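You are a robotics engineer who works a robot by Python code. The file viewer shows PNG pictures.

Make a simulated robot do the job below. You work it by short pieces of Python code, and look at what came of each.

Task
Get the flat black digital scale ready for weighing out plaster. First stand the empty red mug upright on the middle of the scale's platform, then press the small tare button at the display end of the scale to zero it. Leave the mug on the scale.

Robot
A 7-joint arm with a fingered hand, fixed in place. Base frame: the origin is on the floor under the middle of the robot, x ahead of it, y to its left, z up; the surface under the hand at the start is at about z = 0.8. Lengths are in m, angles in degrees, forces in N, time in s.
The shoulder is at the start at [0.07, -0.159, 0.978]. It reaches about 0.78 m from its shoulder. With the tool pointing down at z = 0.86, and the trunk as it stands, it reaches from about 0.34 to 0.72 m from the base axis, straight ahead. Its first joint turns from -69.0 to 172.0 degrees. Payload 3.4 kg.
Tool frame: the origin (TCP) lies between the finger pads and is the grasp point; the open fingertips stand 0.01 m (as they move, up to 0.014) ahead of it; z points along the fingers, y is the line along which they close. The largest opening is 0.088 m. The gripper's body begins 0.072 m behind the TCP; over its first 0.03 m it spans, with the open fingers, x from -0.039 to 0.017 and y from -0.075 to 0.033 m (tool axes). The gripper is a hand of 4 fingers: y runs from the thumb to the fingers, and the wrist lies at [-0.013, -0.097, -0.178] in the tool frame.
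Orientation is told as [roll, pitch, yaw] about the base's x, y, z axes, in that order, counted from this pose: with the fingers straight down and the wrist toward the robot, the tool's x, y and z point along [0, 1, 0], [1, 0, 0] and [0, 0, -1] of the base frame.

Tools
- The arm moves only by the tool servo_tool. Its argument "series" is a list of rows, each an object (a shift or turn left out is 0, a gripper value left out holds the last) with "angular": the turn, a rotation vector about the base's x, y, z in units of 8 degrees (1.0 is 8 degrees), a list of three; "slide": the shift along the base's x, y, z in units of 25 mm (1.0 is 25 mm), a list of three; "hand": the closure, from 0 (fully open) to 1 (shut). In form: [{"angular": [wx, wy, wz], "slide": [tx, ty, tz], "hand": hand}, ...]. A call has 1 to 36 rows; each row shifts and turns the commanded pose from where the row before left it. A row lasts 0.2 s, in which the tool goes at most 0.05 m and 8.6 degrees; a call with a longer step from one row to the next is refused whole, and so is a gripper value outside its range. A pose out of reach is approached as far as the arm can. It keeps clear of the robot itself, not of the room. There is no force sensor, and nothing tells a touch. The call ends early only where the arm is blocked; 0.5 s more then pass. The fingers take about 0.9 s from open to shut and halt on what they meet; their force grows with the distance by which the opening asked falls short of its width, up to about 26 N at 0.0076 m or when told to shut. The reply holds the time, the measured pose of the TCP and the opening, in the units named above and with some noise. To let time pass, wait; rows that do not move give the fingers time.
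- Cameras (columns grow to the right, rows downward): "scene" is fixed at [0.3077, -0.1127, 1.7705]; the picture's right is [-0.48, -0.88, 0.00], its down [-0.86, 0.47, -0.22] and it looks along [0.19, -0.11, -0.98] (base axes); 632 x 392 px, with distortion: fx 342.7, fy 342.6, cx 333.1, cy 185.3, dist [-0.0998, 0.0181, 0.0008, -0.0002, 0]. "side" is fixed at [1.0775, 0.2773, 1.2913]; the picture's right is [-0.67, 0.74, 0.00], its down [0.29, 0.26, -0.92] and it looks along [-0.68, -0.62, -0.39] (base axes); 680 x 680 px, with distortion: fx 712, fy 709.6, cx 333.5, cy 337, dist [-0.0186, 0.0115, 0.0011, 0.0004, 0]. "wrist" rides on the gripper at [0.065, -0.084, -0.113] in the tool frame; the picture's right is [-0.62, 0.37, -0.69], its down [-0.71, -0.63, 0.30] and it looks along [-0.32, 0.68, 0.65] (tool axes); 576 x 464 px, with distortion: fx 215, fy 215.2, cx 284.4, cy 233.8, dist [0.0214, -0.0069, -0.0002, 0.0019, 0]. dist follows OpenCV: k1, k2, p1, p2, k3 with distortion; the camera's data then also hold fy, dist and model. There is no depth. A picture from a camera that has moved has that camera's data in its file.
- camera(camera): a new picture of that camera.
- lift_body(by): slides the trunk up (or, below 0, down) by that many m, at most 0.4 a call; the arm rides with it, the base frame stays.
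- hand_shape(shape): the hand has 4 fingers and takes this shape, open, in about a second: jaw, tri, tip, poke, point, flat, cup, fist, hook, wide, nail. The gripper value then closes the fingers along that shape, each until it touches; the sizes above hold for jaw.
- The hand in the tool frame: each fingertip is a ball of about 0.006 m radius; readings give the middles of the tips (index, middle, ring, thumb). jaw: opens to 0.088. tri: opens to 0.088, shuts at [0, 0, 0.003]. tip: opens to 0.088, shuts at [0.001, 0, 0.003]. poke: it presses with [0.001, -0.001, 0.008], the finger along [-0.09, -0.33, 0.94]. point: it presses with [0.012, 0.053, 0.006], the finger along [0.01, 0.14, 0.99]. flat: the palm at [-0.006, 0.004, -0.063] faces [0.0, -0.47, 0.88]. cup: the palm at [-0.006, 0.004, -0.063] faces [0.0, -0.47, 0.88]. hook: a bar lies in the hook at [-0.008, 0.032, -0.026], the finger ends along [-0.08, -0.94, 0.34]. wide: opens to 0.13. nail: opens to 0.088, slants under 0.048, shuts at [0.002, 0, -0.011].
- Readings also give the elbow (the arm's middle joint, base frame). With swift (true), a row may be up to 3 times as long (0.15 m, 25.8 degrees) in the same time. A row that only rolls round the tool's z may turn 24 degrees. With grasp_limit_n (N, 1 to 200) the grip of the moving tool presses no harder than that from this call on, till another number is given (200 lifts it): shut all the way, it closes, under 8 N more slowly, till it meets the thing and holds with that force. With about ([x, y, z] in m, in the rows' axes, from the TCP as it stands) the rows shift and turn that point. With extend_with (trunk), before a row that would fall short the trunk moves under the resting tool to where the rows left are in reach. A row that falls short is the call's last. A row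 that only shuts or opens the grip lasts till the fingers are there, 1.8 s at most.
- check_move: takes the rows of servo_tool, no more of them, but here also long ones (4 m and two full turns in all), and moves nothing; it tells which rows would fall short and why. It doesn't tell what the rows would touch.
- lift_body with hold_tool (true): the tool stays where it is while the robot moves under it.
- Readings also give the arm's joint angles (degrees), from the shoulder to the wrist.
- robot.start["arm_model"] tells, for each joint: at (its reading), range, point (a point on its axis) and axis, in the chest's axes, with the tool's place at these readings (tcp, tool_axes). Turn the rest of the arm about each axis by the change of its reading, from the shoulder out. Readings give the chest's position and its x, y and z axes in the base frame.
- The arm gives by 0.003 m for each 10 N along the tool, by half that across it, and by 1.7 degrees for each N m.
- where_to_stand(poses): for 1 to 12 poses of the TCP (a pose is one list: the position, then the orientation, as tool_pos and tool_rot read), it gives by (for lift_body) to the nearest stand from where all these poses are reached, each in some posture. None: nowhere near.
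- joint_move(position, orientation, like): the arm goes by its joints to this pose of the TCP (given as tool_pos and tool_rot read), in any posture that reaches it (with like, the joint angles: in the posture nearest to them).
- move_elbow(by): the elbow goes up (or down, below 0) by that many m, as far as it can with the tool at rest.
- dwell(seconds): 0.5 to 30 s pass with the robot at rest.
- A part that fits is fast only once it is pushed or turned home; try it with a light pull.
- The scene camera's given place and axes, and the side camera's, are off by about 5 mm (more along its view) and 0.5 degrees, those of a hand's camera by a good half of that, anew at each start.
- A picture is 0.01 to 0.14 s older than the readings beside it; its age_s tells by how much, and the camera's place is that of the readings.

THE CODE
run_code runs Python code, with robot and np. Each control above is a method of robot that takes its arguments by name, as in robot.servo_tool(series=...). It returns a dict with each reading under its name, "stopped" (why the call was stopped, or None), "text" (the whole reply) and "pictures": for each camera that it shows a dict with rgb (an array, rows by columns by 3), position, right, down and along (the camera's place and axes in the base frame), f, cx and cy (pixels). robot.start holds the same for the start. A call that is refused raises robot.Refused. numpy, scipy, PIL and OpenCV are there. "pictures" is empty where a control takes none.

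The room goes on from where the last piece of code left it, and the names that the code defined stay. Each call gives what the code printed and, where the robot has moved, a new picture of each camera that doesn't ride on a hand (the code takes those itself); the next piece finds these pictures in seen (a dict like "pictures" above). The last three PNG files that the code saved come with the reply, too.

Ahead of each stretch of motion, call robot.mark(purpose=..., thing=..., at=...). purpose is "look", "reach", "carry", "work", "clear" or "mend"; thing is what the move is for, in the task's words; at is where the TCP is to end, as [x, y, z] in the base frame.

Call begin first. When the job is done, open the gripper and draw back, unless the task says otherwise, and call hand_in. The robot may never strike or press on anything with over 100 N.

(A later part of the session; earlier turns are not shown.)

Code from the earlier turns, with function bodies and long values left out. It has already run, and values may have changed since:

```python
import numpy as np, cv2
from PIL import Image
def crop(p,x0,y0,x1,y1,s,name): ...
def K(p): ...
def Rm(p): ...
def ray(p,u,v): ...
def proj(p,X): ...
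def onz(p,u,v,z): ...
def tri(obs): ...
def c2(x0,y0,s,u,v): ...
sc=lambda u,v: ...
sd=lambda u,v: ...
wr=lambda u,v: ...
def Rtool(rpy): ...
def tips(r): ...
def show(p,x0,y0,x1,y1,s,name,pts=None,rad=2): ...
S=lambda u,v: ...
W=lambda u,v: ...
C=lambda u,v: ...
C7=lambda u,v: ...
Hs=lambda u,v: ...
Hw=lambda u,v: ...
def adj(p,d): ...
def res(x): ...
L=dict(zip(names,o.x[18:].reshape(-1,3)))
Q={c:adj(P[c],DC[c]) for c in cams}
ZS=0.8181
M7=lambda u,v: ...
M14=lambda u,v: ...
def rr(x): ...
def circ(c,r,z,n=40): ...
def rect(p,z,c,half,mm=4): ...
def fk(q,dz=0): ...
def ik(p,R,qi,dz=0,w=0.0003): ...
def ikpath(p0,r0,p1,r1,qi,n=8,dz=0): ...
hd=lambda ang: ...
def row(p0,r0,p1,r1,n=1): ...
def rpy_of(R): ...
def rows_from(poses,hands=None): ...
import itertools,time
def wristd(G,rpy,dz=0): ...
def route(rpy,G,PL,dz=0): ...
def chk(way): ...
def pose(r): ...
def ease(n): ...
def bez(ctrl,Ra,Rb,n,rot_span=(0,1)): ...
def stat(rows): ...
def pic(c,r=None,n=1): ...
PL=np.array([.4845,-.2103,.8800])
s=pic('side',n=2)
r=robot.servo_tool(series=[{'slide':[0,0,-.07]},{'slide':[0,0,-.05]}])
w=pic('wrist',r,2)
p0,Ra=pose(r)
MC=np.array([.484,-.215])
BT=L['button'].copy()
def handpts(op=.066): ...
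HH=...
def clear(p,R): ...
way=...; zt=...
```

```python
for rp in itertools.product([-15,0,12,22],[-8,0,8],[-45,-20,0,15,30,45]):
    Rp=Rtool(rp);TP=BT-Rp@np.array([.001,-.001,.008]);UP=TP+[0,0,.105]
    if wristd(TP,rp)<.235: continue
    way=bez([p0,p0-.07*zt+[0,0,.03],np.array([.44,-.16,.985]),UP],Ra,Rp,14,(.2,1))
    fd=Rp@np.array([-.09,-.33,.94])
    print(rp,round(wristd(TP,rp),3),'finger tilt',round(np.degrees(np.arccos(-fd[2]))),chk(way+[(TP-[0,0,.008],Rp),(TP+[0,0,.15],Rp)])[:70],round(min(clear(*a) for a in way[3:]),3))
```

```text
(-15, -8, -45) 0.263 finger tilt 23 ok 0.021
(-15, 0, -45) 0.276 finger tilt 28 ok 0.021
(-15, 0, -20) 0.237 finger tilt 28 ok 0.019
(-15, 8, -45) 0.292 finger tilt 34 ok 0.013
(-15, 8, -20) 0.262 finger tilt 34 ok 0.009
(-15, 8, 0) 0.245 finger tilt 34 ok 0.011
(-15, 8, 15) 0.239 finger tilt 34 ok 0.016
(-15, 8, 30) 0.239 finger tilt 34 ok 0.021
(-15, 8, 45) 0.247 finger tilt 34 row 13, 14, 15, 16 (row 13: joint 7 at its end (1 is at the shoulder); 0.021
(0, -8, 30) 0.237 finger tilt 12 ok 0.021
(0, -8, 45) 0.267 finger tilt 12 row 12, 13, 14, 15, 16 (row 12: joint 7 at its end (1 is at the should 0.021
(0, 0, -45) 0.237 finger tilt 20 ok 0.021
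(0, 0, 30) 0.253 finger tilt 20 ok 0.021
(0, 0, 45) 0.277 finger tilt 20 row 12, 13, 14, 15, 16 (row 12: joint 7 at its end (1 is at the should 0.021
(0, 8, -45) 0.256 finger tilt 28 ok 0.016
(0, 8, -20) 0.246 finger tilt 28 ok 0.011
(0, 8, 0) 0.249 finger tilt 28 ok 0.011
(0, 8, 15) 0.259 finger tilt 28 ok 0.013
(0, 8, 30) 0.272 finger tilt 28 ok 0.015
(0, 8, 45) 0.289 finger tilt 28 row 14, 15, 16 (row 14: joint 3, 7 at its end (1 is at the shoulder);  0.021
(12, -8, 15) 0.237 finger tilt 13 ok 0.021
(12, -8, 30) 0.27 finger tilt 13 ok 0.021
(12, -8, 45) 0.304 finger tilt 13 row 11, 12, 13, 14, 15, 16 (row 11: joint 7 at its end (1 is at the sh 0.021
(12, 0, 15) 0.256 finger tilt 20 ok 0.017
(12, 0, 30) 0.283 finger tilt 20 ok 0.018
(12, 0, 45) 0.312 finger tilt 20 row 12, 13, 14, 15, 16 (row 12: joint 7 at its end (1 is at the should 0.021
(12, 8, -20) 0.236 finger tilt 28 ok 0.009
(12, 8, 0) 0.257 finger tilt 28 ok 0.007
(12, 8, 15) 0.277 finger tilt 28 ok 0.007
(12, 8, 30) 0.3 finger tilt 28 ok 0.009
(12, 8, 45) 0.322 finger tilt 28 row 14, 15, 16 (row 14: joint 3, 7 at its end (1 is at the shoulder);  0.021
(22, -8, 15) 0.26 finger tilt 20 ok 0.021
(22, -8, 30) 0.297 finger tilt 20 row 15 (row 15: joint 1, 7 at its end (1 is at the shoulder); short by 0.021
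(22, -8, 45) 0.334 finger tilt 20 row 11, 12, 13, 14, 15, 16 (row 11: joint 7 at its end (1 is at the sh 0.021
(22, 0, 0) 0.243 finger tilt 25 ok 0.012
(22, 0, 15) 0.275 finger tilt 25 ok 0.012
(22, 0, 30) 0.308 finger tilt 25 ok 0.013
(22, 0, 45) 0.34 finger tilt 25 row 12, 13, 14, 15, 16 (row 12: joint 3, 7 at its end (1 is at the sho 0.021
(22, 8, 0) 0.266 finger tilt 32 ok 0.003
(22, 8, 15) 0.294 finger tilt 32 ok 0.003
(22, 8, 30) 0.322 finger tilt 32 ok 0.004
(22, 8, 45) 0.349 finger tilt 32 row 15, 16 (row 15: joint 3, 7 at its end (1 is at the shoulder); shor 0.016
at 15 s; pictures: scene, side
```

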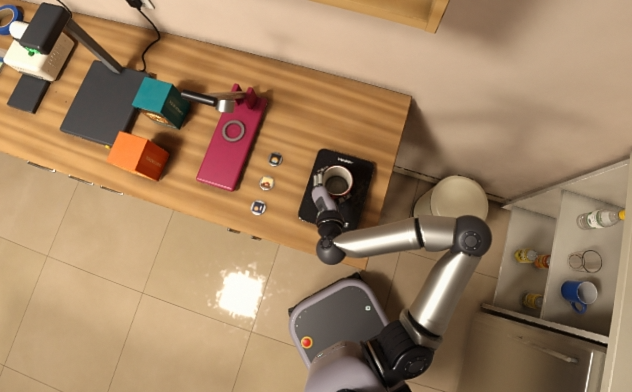

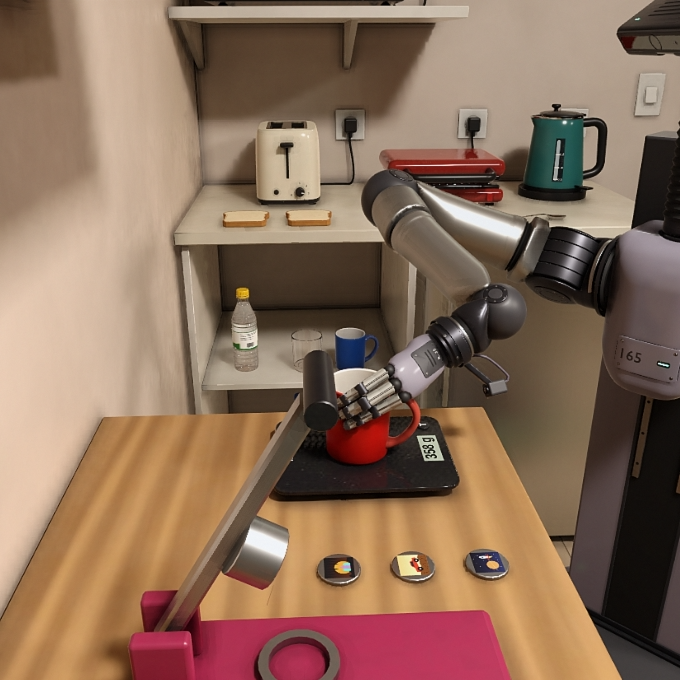

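```python
RP=(4,-4,30);Rp=Rtool(RP);TP=BT-Rp@np.array([.001,-.001,.008]);UP=TP+[0,0,.105]
way=bez([p0,p0-.07*zt+[0,0,.03],np.array([.44,-.16,.98]),UP],Ra,Rp,12,(.18,1))
rows=rows_from(way,[.1]*12)
ck=chk(way+[(TP-[0,0,.008],Rp),(TP+[0,0,.15],Rp)]);print(stat(rows),ck,np.round([clear(*a) for a in way],3))
if ck=='ok':
    robot.mark(purpose='clear',thing='red mug',at=[float(v) for v in UP])
    r=robot.servo_tool(series=[{'hand':.1}]);print(r['finger_gap'],r['tool_pos'])
    if r['finger_gap']>.105:
        r=robot.servo_tool(series=rows);print(r['text'])
w=pic('wrist',r,3);show(w,0,0,576,464,2,'a.png',np.r_[[BT],circ(MC,.04,.914)])
s=pic('side',n=2);show(s,270,300,490,510,5,'b.png',[BT])
```

```text
(np.float64(0.01742511976605479), np.float64(7.397168379966178)) ok [0.012 0.016 0.019 0.023 0.031 0.041 0.051 0.057 0.054 0.047 0.037 0.029
 0.027]
0.1173 [0.4842, -0.2098, 0.879]
t: 19.9
tool_pos: [0.3831, -0.1897, 0.9327]
tool_rot: [4.1, -4.0, 30.1]
finger_gap: 0.1173
shape: wide
fingertips: [[0.0052, 0.0638, -0.0071], [-0.0101, 0.0643, -0.0063], [-0.0232, 0.0659, -0.0095], [-0.0001, -0.0651, -0.0067]]
joint angles: [139.5, 90.4, 69.0, 132.5, 102.3, 70.5, -163.1]
elbow: [0.0908, -0.4402, 0.9874]
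joints allow a turn about the tool's z of: [340.0, 0.0]
trunk travel left (down, up): [-0.6, 0.24]
chest position: [0.0007, -0.0021, 0.9763]
chest axes: [[1.0, 0.0, 0.0], [0.0, 1.0, 0.0017], [0.0, -0.0017, 1.0]]
at 20 s; pictures: scene, side, a.png, b.png
```

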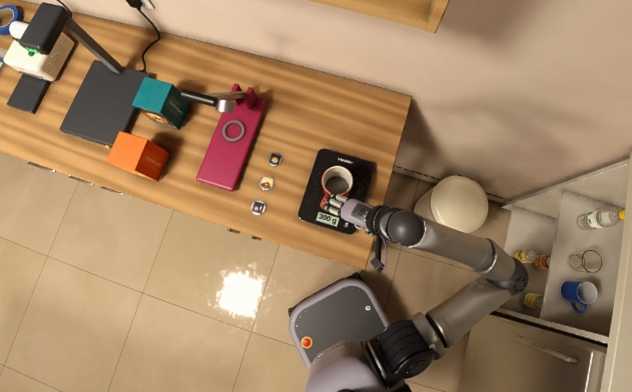

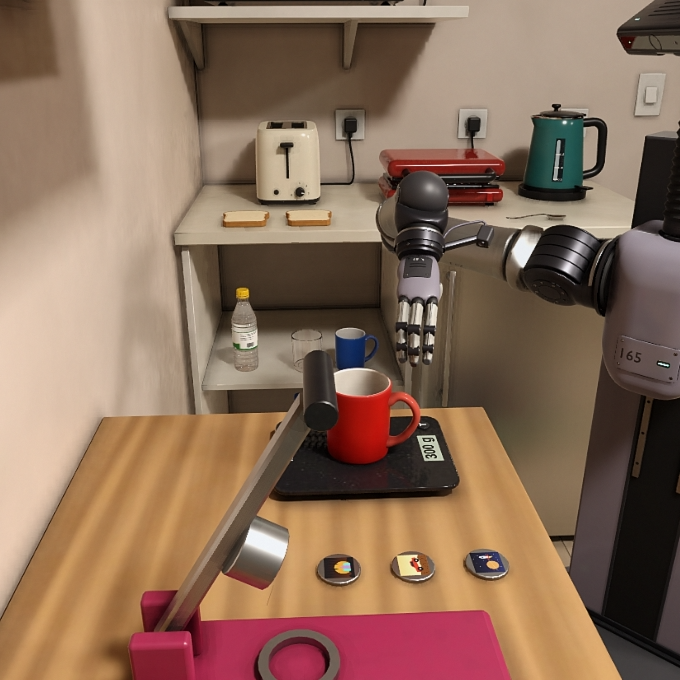

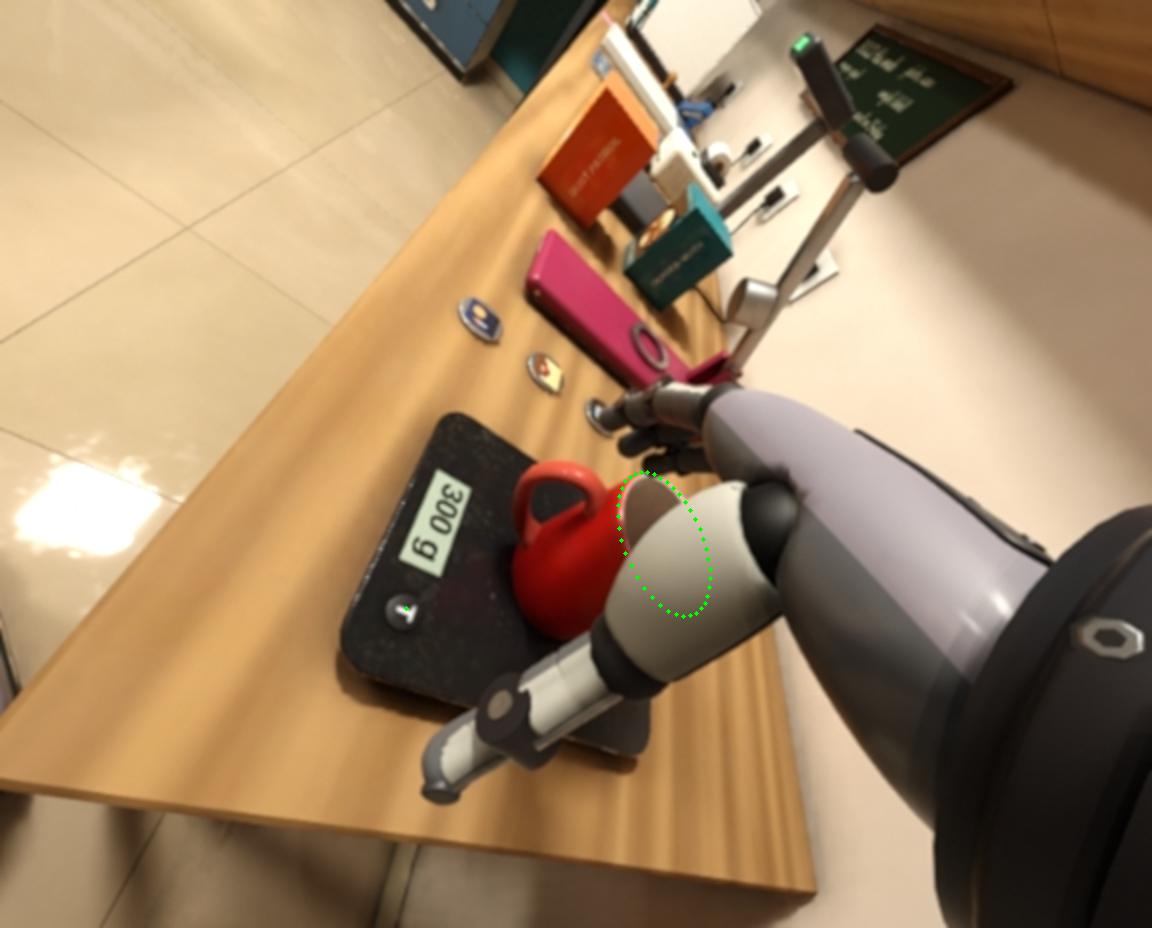

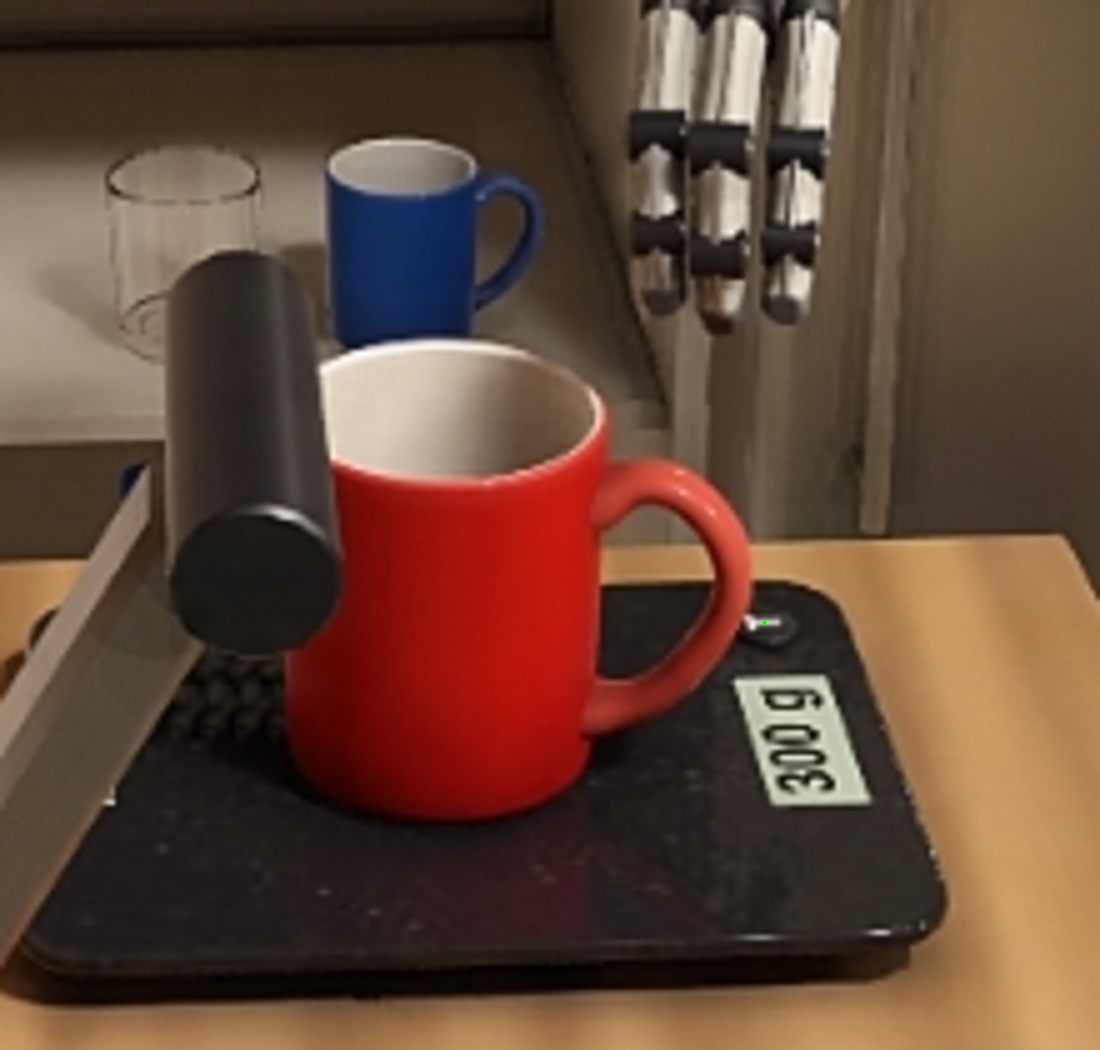

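```python
b2=onz(w,*c2(0,0,2,404,611),BT[2]);print(b2)
BT2=(BT+b2)/2
robot.mark(purpose='reach',thing='tare button',at=[float(v) for v in TP+[0,0,.01]])
r=robot.hand_shape(shape='poke');print(r['text'])
tipc=np.array(r['fingertips'][0]);print(tipc)
p0,Ra=pose(r)
TP=BT2+[0,0,.006]-Rp@tipc;print(TP,BT2-Rp@np.array([.001,-.001,.008]))
if np.linalg.norm(tipc-[.001,.001,.002])<.005:
    way=bez([p0,TP+[0,0,.011]],Ra,Rp,7);r=robot.servo_tool(series=rows_from(way));print(r['text']);print(tips(r))
w=pic('wrist',r,3);show(w,150,170,350,370,5,'a.png',np.r_[[BT2],tips(r)[:1]])
s=pic('side',n=3);show(s,360,350,480,470,8,'b.png',np.r_[[BT2],tips(r)[:1]])
```

```text
[ 0.3801 -0.1896  0.8202]
t: 21.5
tool_pos: [0.383, -0.1899, 0.9327]
tool_rot: [4.1, -4.0, 30.1]
finger_gap: 0.0
shape: poke
fingertips: [[0.001, 0.0054, 0.0041], [-0.0068, -0.002, -0.0355], [-0.0207, -0.0064, -0.0408], [0.01, 0.0018, -0.0318]]
joint angles: [139.5, 90.4, 69.0, 132.5, 102.4, 70.6, -163.1]
elbow: [0.0908, -0.4402, 0.9874]
trunk travel left (down, up): [-0.6, 0.24]
chest position: [0.0007, -0.0021, 0.9763]
chest axes: [[1.0, 0.0, 0.0], [0.0, 1.0, 0.0017], [0.0, -0.0017, 1.0]]
[0.001  0.0054 0.0041]
[ 0.3765 -0.1931  0.8299] [ 0.3819 -0.1903  0.8282]
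t: 23.5
tool_pos: [0.3753, -0.1927, 0.8413]
tool_rot: [4.0, -4.0, 30.1]
finger_gap: 0.0
shape: poke
fingertips: [[0.0016, -0.0001, 0.0028], [-0.007, -0.0034, -0.0386], [-0.021, -0.0062, -0.0459], [0.0049, -0.0013, -0.0347]]
joint angles: [131.2, 99.4, 59.5, 139.5, 88.3, 60.7, -165.7]
elbow: [0.0625, -0.4363, 0.948]
joints allow a turn about the tool's z of: [10.0, 0.0]
trunk travel left (down, up): [-0.6, 0.24]
chest position: [0.0006, -0.0021, 0.9763]
chest axes: [[1.0, 0.0, 0.0001], [0.0, 1.0, 0.0016], [-0.0001, -0.0016, 1.0]]
[[ 0.3745 -0.1911  0.8386]
 [ 0.3749 -0.2041  0.879 ]
 [ 0.3794 -0.2182  0.8851]
 [ 0.3708 -0.1924  0.8761]]
at 23 s; pictures: scene, side, a.png, b.png
```

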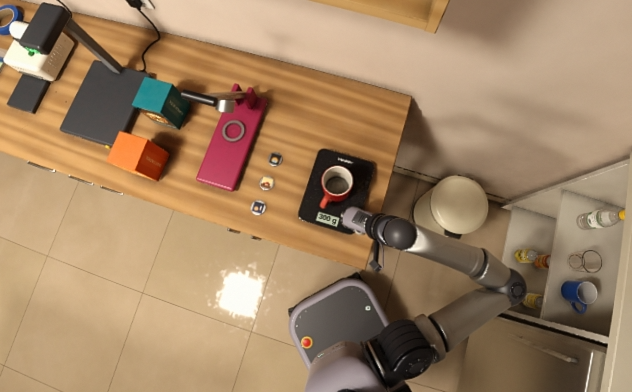

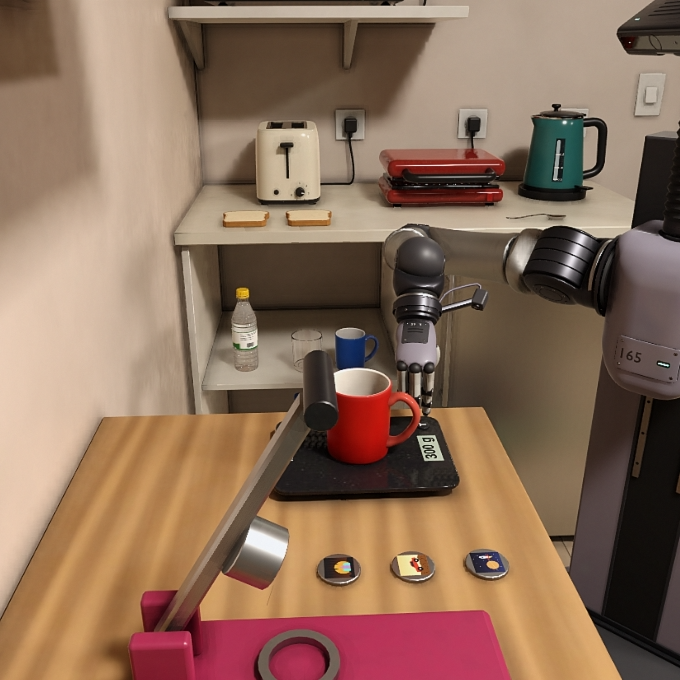

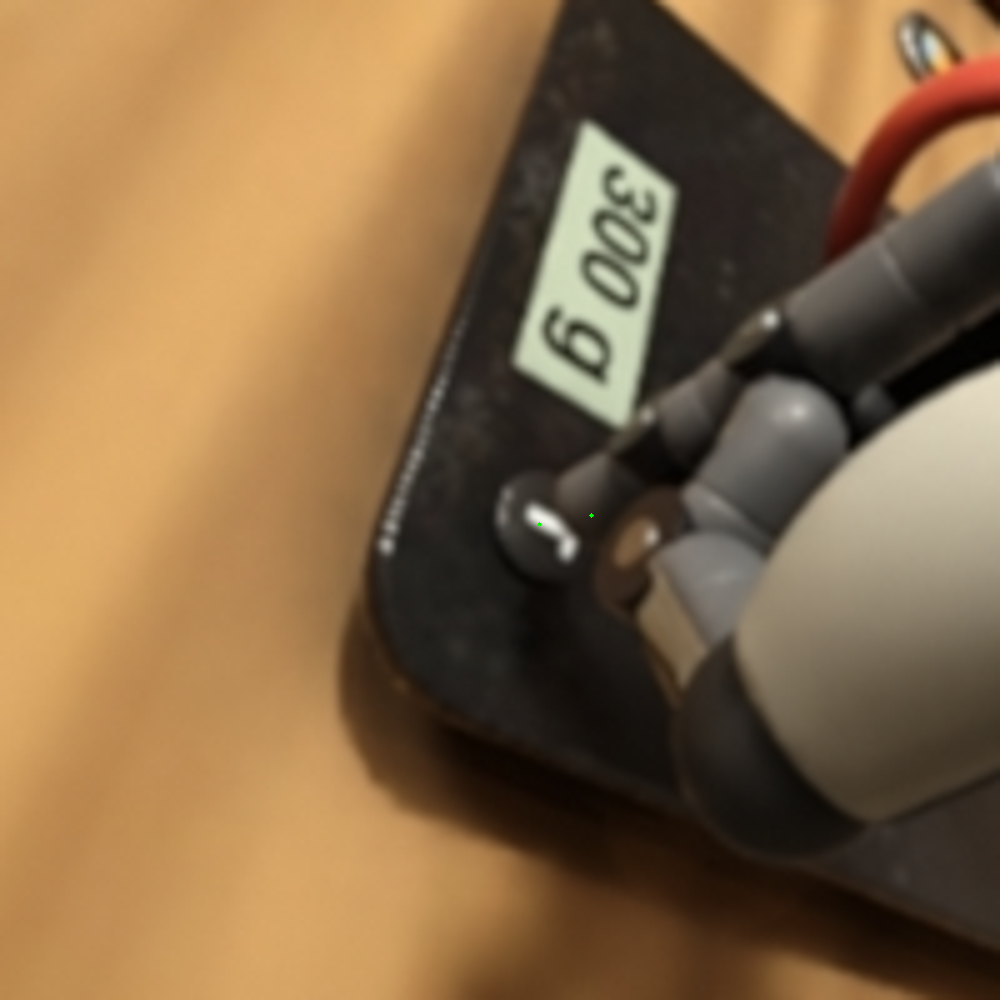

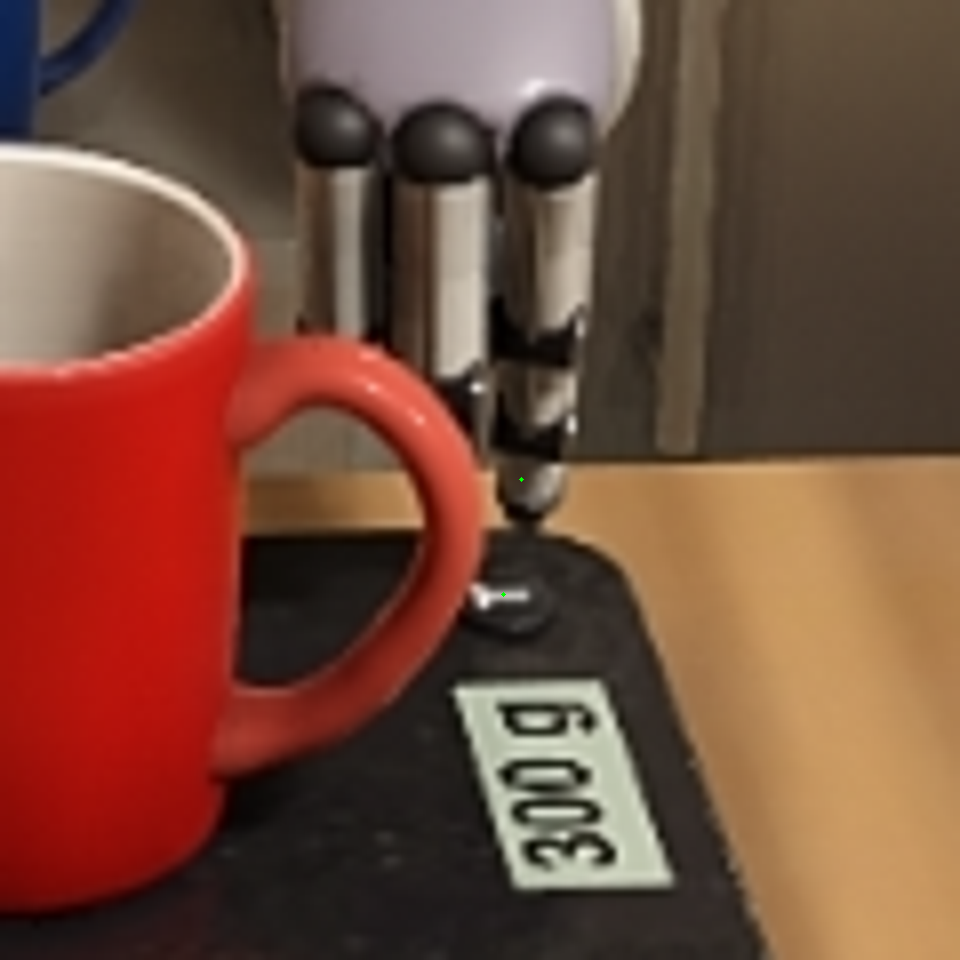

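```python
ft=tri([(w,*c2(150,170,5,588,488)),(s,*c2(360,350,8,530,484))]);bb=tri([(w,*c2(150,170,5,548,528)),(s,*c2(360,350,8,503,596))])
print(ft,bb,tips(r)[0])
r2=robot.camera(camera='wrist');print(r2['text'])
p0,Ra=pose(r)
for d in ([.0065,.001,-.017],[.0065,.001,-.02]):
    print(chk([(p0,Ra),(p0+[.0065,.001,-.007],Ra),(p0+d,Ra),(p0+[0,0,.12],Ra)]))
```

```text
(array([ 0.3758, -0.1879,  0.8393]), [0.0004, 0.0004]) (array([ 0.3815, -0.1896,  0.8204]), [0.0009, 0.0009]) [ 0.3745 -0.1911  0.8386]
taken
ok
ok
at 23 s; pictures: scene, side
```

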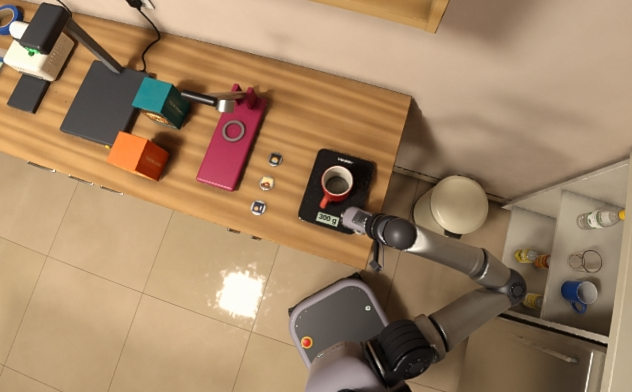

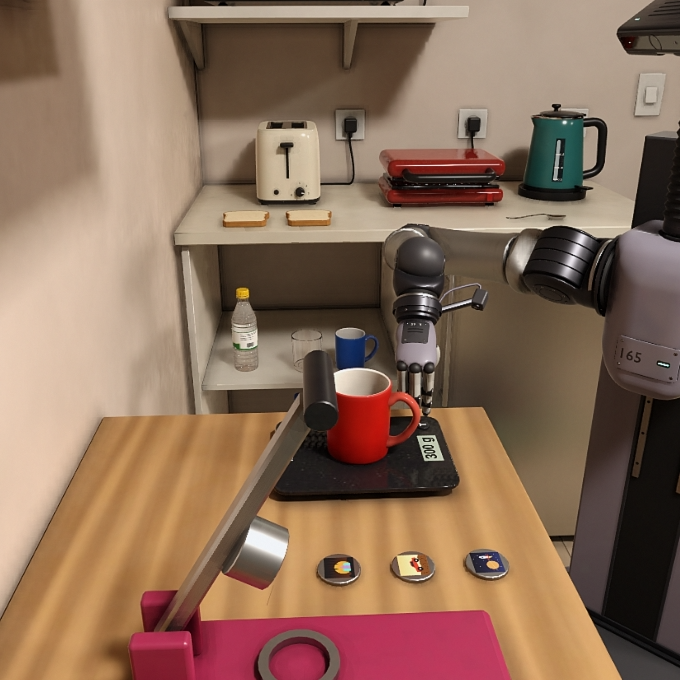

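```python
robot.mark(purpose='work',thing='tare button',at=[float(v) for v in p0+[.0064,0,-.016]])
st=[[.003,0,-.002],[.0028,0,-.004],[.0006,0,-.004],[0,0,-.003],[0,0,-.002],[0,0,-.001]]
r=robot.servo_tool(series=[{'slide':[v/.025 for v in a]} for a in st]);print(r['text']);print(tips(r)[0])
wp=robot.camera(camera='wrist')['pictures']['wrist']
r=robot.servo_tool(series=[{'slide':[0,0,v/.025]} for v in (.006,.012,.008)]);print(r['text'])
show(wp,150,170,350,370,4,'a.png')
w=pic('wrist',r,1);show(w,150,170,350,370,4,'b.png')
```

```text
t: 25.3
tool_pos: [0.382, -0.1918, 0.8278]
tool_rot: [4.2, -4.1, 30.0]
finger_gap: 0.0
shape: poke
fingertips: [[0.002, 0.0, 0.0016], [-0.007, -0.0034, -0.0386], [-0.021, -0.0062, -0.0459], [0.0049, -0.0013, -0.0347]]
joint angles: [129.6, 98.4, 57.0, 138.7, 85.7, 57.4, -165.6]
elbow: [0.0675, -0.439, 0.9532]
joints allow a turn about the tool's z of: [10.0, 0.0]
trunk travel left (down, up): [-0.6, 0.24]
chest position: [0.0003, -0.002, 0.9764]
chest axes: [[1.0, 0.0, 0.0004], [0.0, 1.0, 0.0015], [-0.0004, -0.0015, 1.0]]
[ 0.381  -0.1899  0.8264]
t: 26.6
tool_pos: [0.3825, -0.1929, 0.8508]
tool_rot: [4.1, -3.8, 29.9]
finger_gap: 0.0
shape: poke
fingertips: [[0.0022, -0.0007, 0.0015], [-0.007, -0.0034, -0.0386], [-0.021, -0.0062, -0.0459], [0.0051, -0.0026, -0.0351]]
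joint angles: [132.2, 97.5, 59.9, 138.0, 89.8, 61.1, -165.4]
elbow: [0.0712, -0.4399, 0.9579]
joints allow a turn about the tool's z of: [20.0, 0.0]
trunk travel left (down, up): [-0.6, 0.24]
chest position: [0.0006, -0.0021, 0.9763]
chest axes: [[1.0, 0.0, 0.0001], [0.0, 1.0, 0.0016], [-0.0001, -0.0016, 1.0]]
at 27 s; pictures: scene, side, a.png, b.png
```

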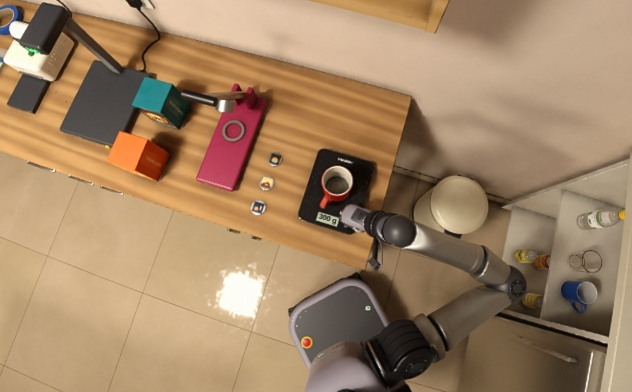

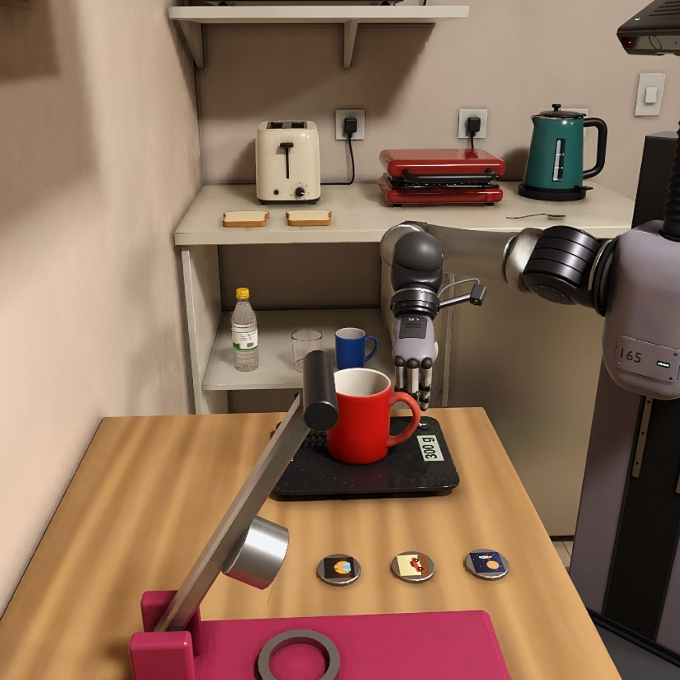

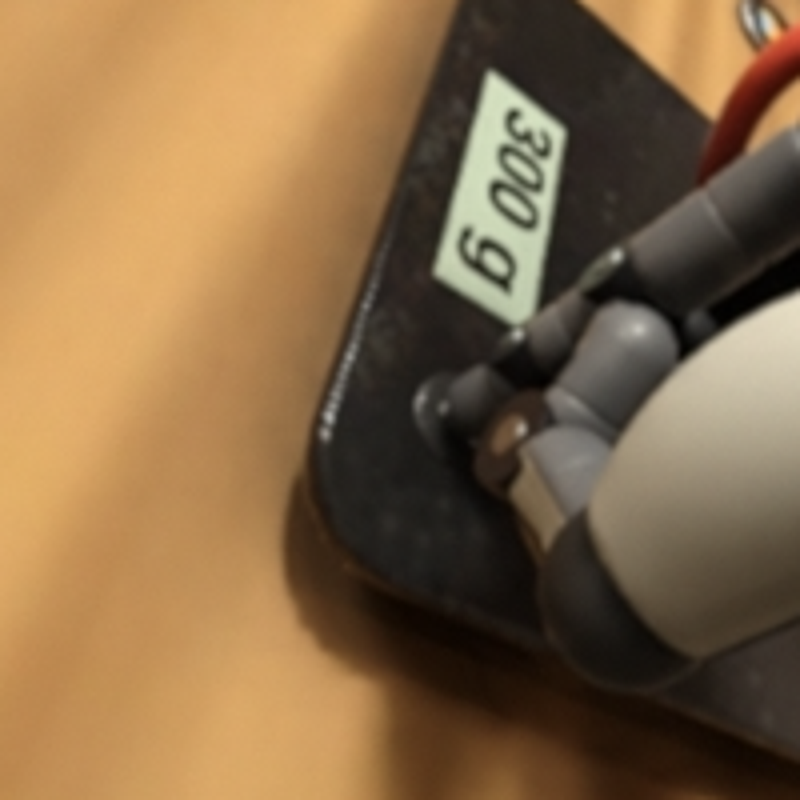

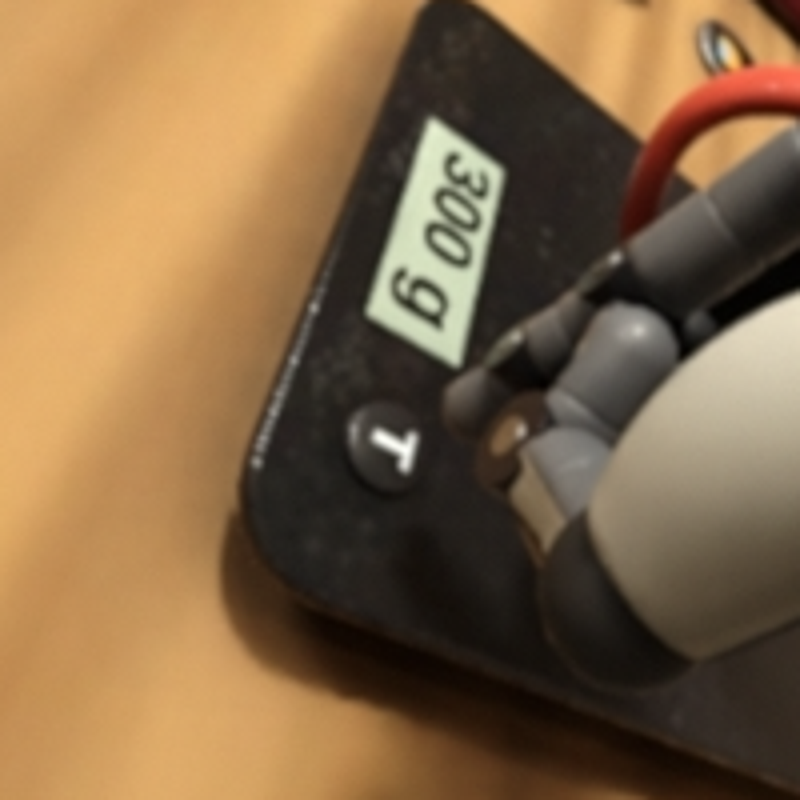

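```python
r=robot.dwell(seconds=1.0);print(r['text']);print(tips(r)[0])
w=pic('wrist',r,2);show(w,150,170,350,370,4,'b.png')
s=pic('side',n=3);show(s,380,380,470,470,10,'a.png',np.r_[[BT2],tips(r)[:1]])
```

```text
t: 27.6
tool_pos: [0.3825, -0.1929, 0.8509]
tool_rot: [4.1, -3.8, 29.9]
finger_gap: 0.0
shape: poke
fingertips: [[0.0019, 0.0008, 0.0025], [-0.007, -0.0034, -0.0386], [-0.021, -0.0062, -0.0459], [0.0051, -0.0026, -0.0351]]
joint angles: [132.3, 97.5, 59.9, 138.0, 89.8, 61.1, -165.4]
elbow: [0.0712, -0.4399, 0.9579]
trunk travel left (down, up): [-0.6, 0.24]
chest position: [0.0006, -0.0021, 0.9763]
chest axes: [[1.0, 0.0, 0.0001], [0.0, 1.0, 0.0016], [-0.0001, -0.0016, 1.0]]
[ 0.3823 -0.1906  0.8486]
at 28 s; pictures: scene, side, b.png, a.png
```

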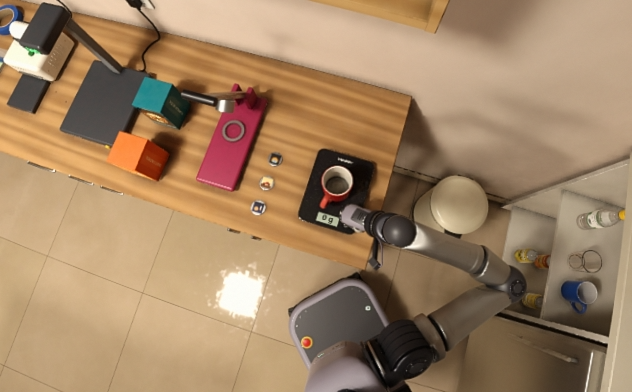

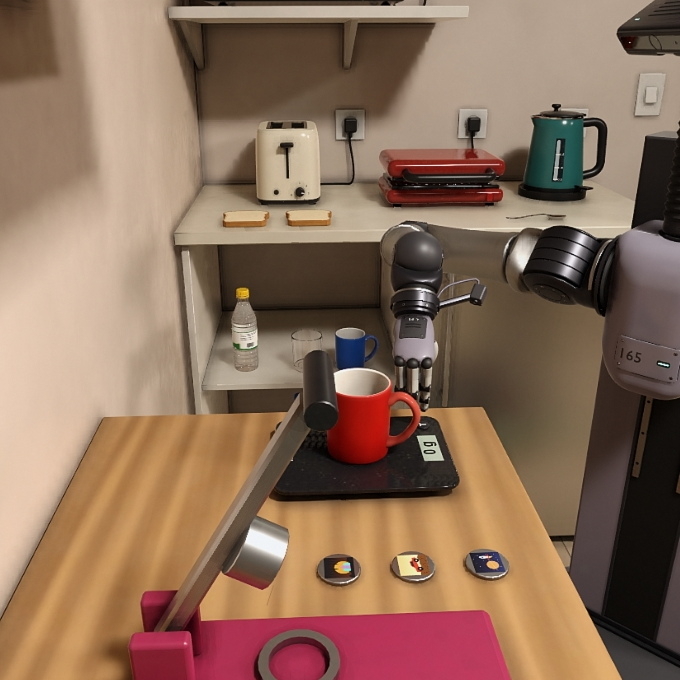

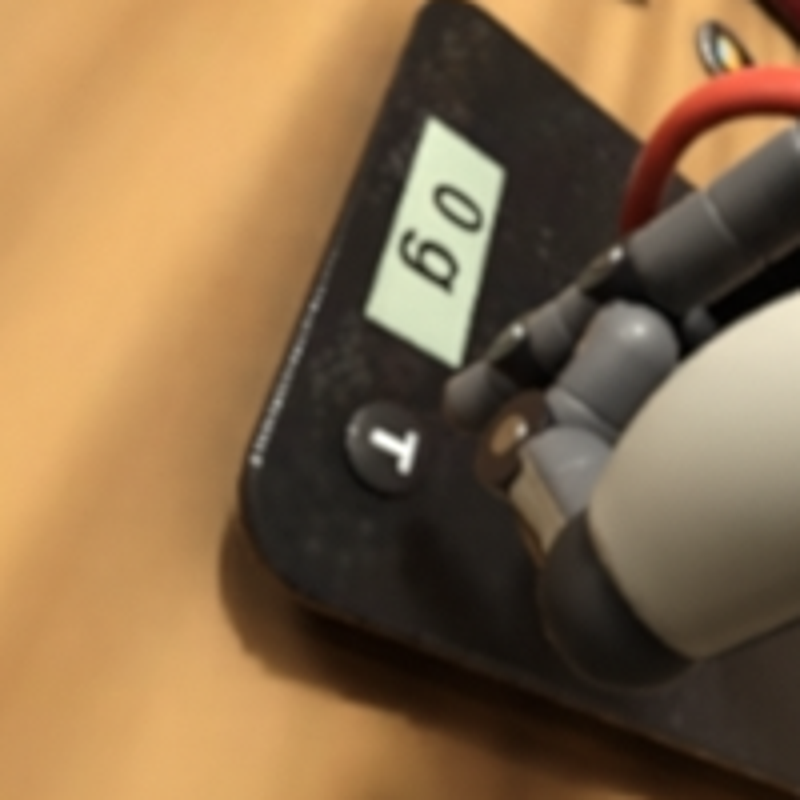

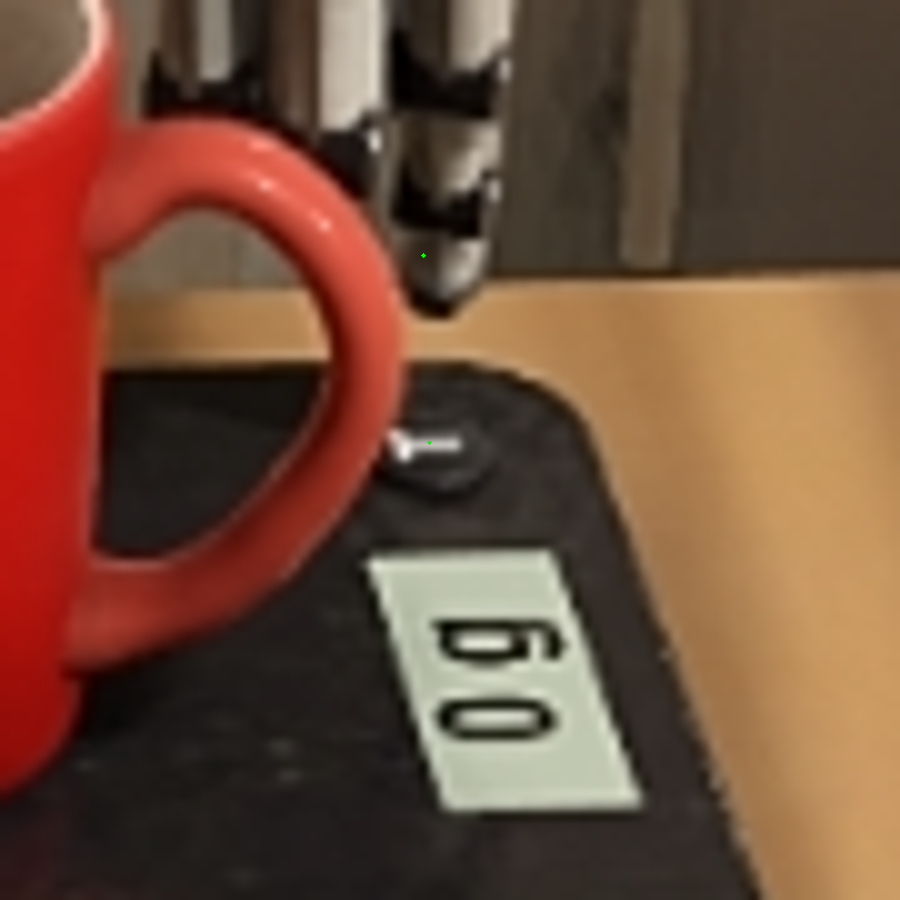

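```python
p0,Ra=pose(r);END=np.array([.345,-.21,1.03]);Re=Rtool([2,-2,15])
way=bez([p0,p0+[-.005,0,.08],END],Ra,Re,9,(.3,1));ck=chk(way);print(ck,stat(rows_from(way)))
if ck=='ok':
    robot.mark(purpose='clear',thing='tare button',at=[float(v) for v in END])
    r=robot.servo_tool(series=rows_from(way,[0]*9));print(r['text'])
    r=robot.hand_shape(shape='jaw');print(r['finger_gap'],r['shape'])
s=pic('side',n=3);show(s,260,340,490,520,5,'a.png',circ(MC,.04,.914))
c=pic('scene',n=3);show(c,285,130,395,245,9,'b.png',np.r_[circ(MC,.04,.914),[[.481,-.2115,ZS]]])
Image.fromarray(np.concatenate([rect(Q['scene'],ZS,(.48,-.21),.15,2),rect(c,ZS,(.48,-.21),.15,2)],1)).save('c.png')
```

```text
ok (np.float64(0.02553944824047232), np.float64(3.017866850446296))
t: 29.9
tool_pos: [0.3442, -0.2104, 1.029]
tool_rot: [1.9, -2.1, 14.9]
finger_gap: 0.0
shape: poke
fingertips: [[0.0019, 0.0008, 0.0025], [-0.007, -0.0034, -0.0386], [-0.021, -0.0062, -0.0459], [0.0051, -0.0026, -0.0351]]
joint angles: [152.2, 83.8, 79.0, 127.7, 107.8, 91.2, -145.7]
elbow: [0.1034, -0.4327, 1.0262]
joints allow a turn about the tool's z of: [110.0, -20.0]
trunk travel left (down, up): [-0.6, 0.24]
chest position: [0.0006, -0.0021, 0.9763]
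chest axes: [[1.0, 0.0, 0.0001], [0.0, 1.0, 0.0016], [-0.0001, -0.0016, 1.0]]
0.0797 jaw
at 31 s; pictures: scene, side, a.png, b.png, c.png
```

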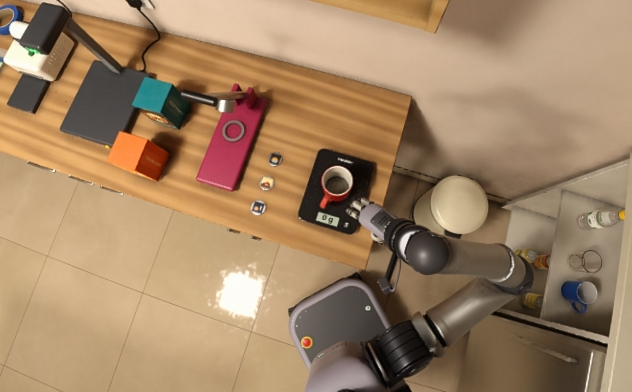

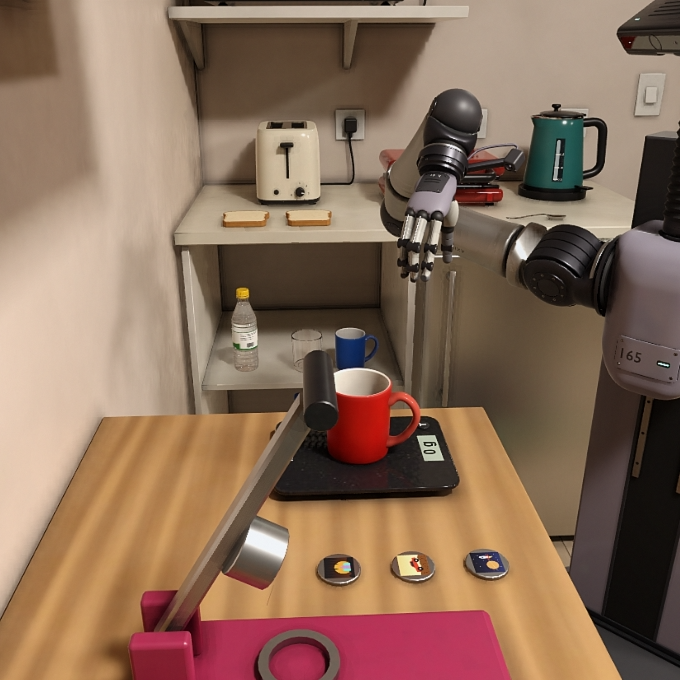

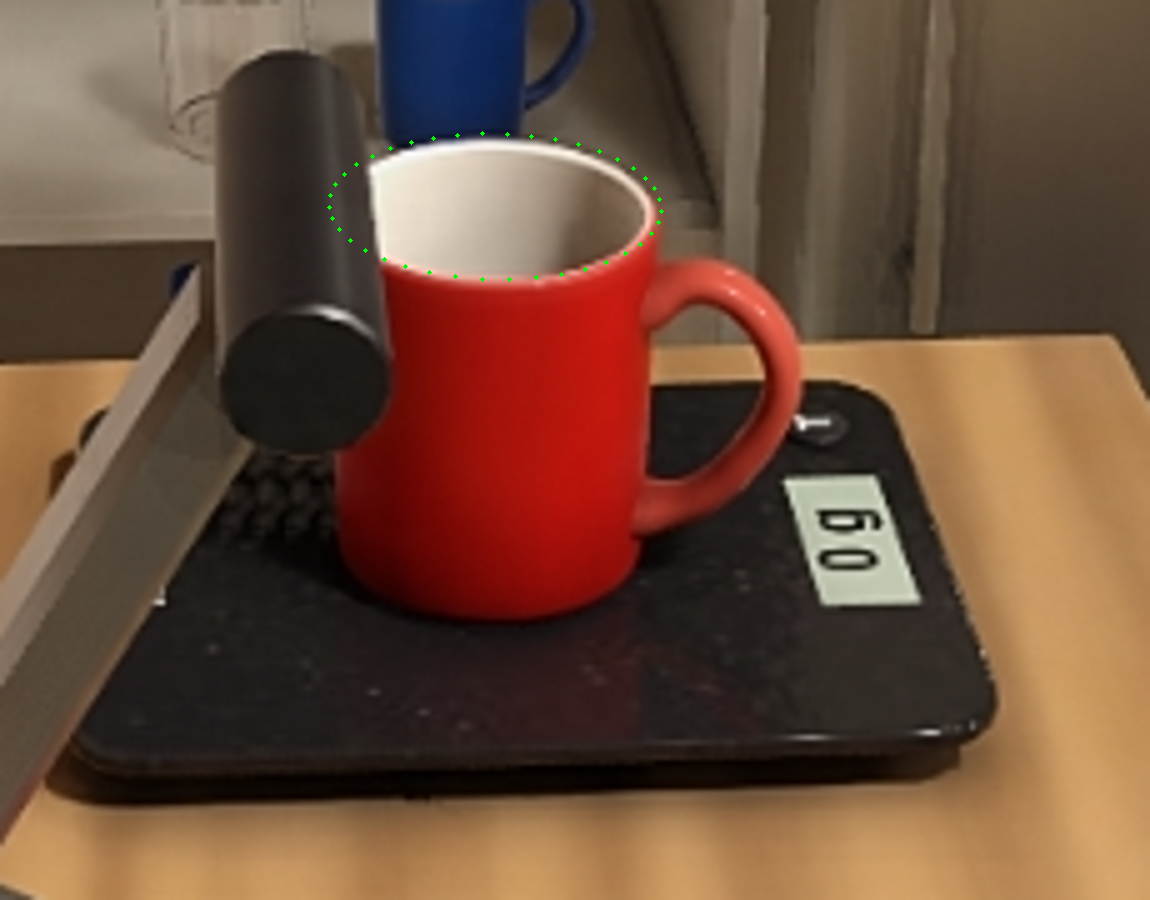

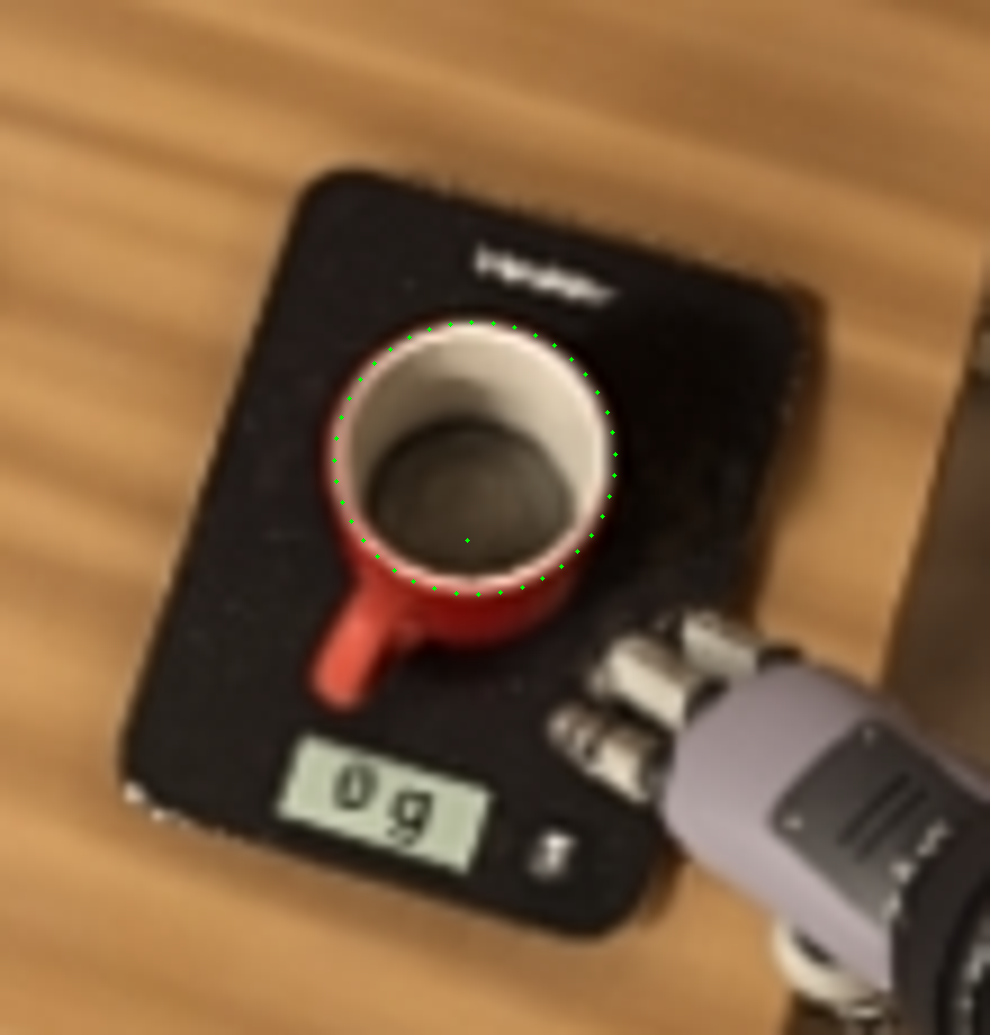

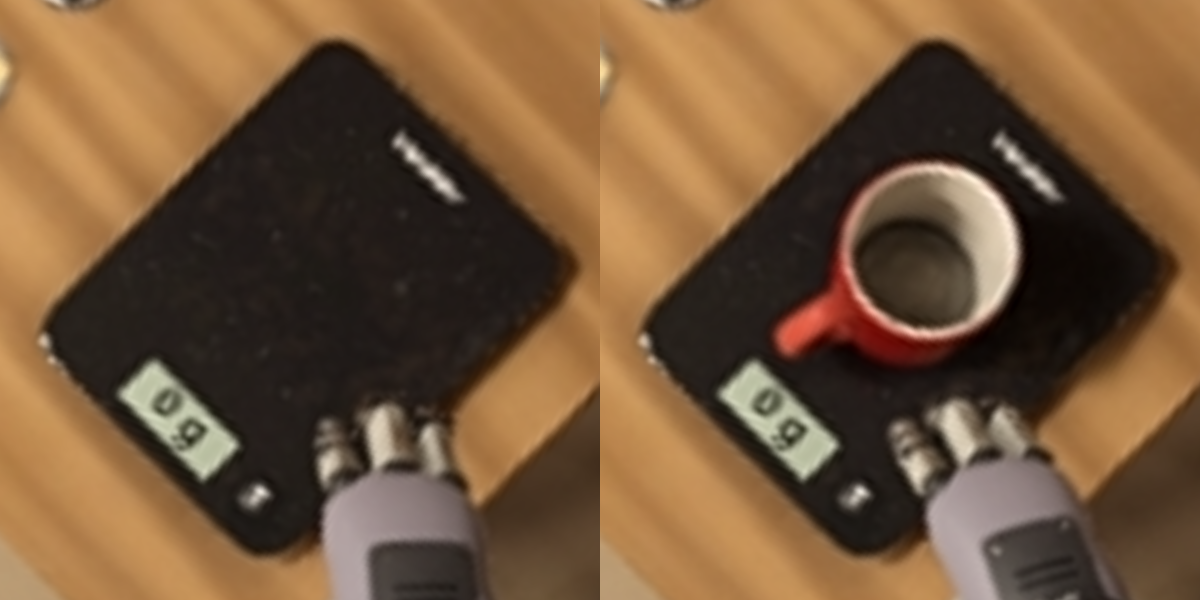

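Request:
hand_in()

```text
Handed in.
```

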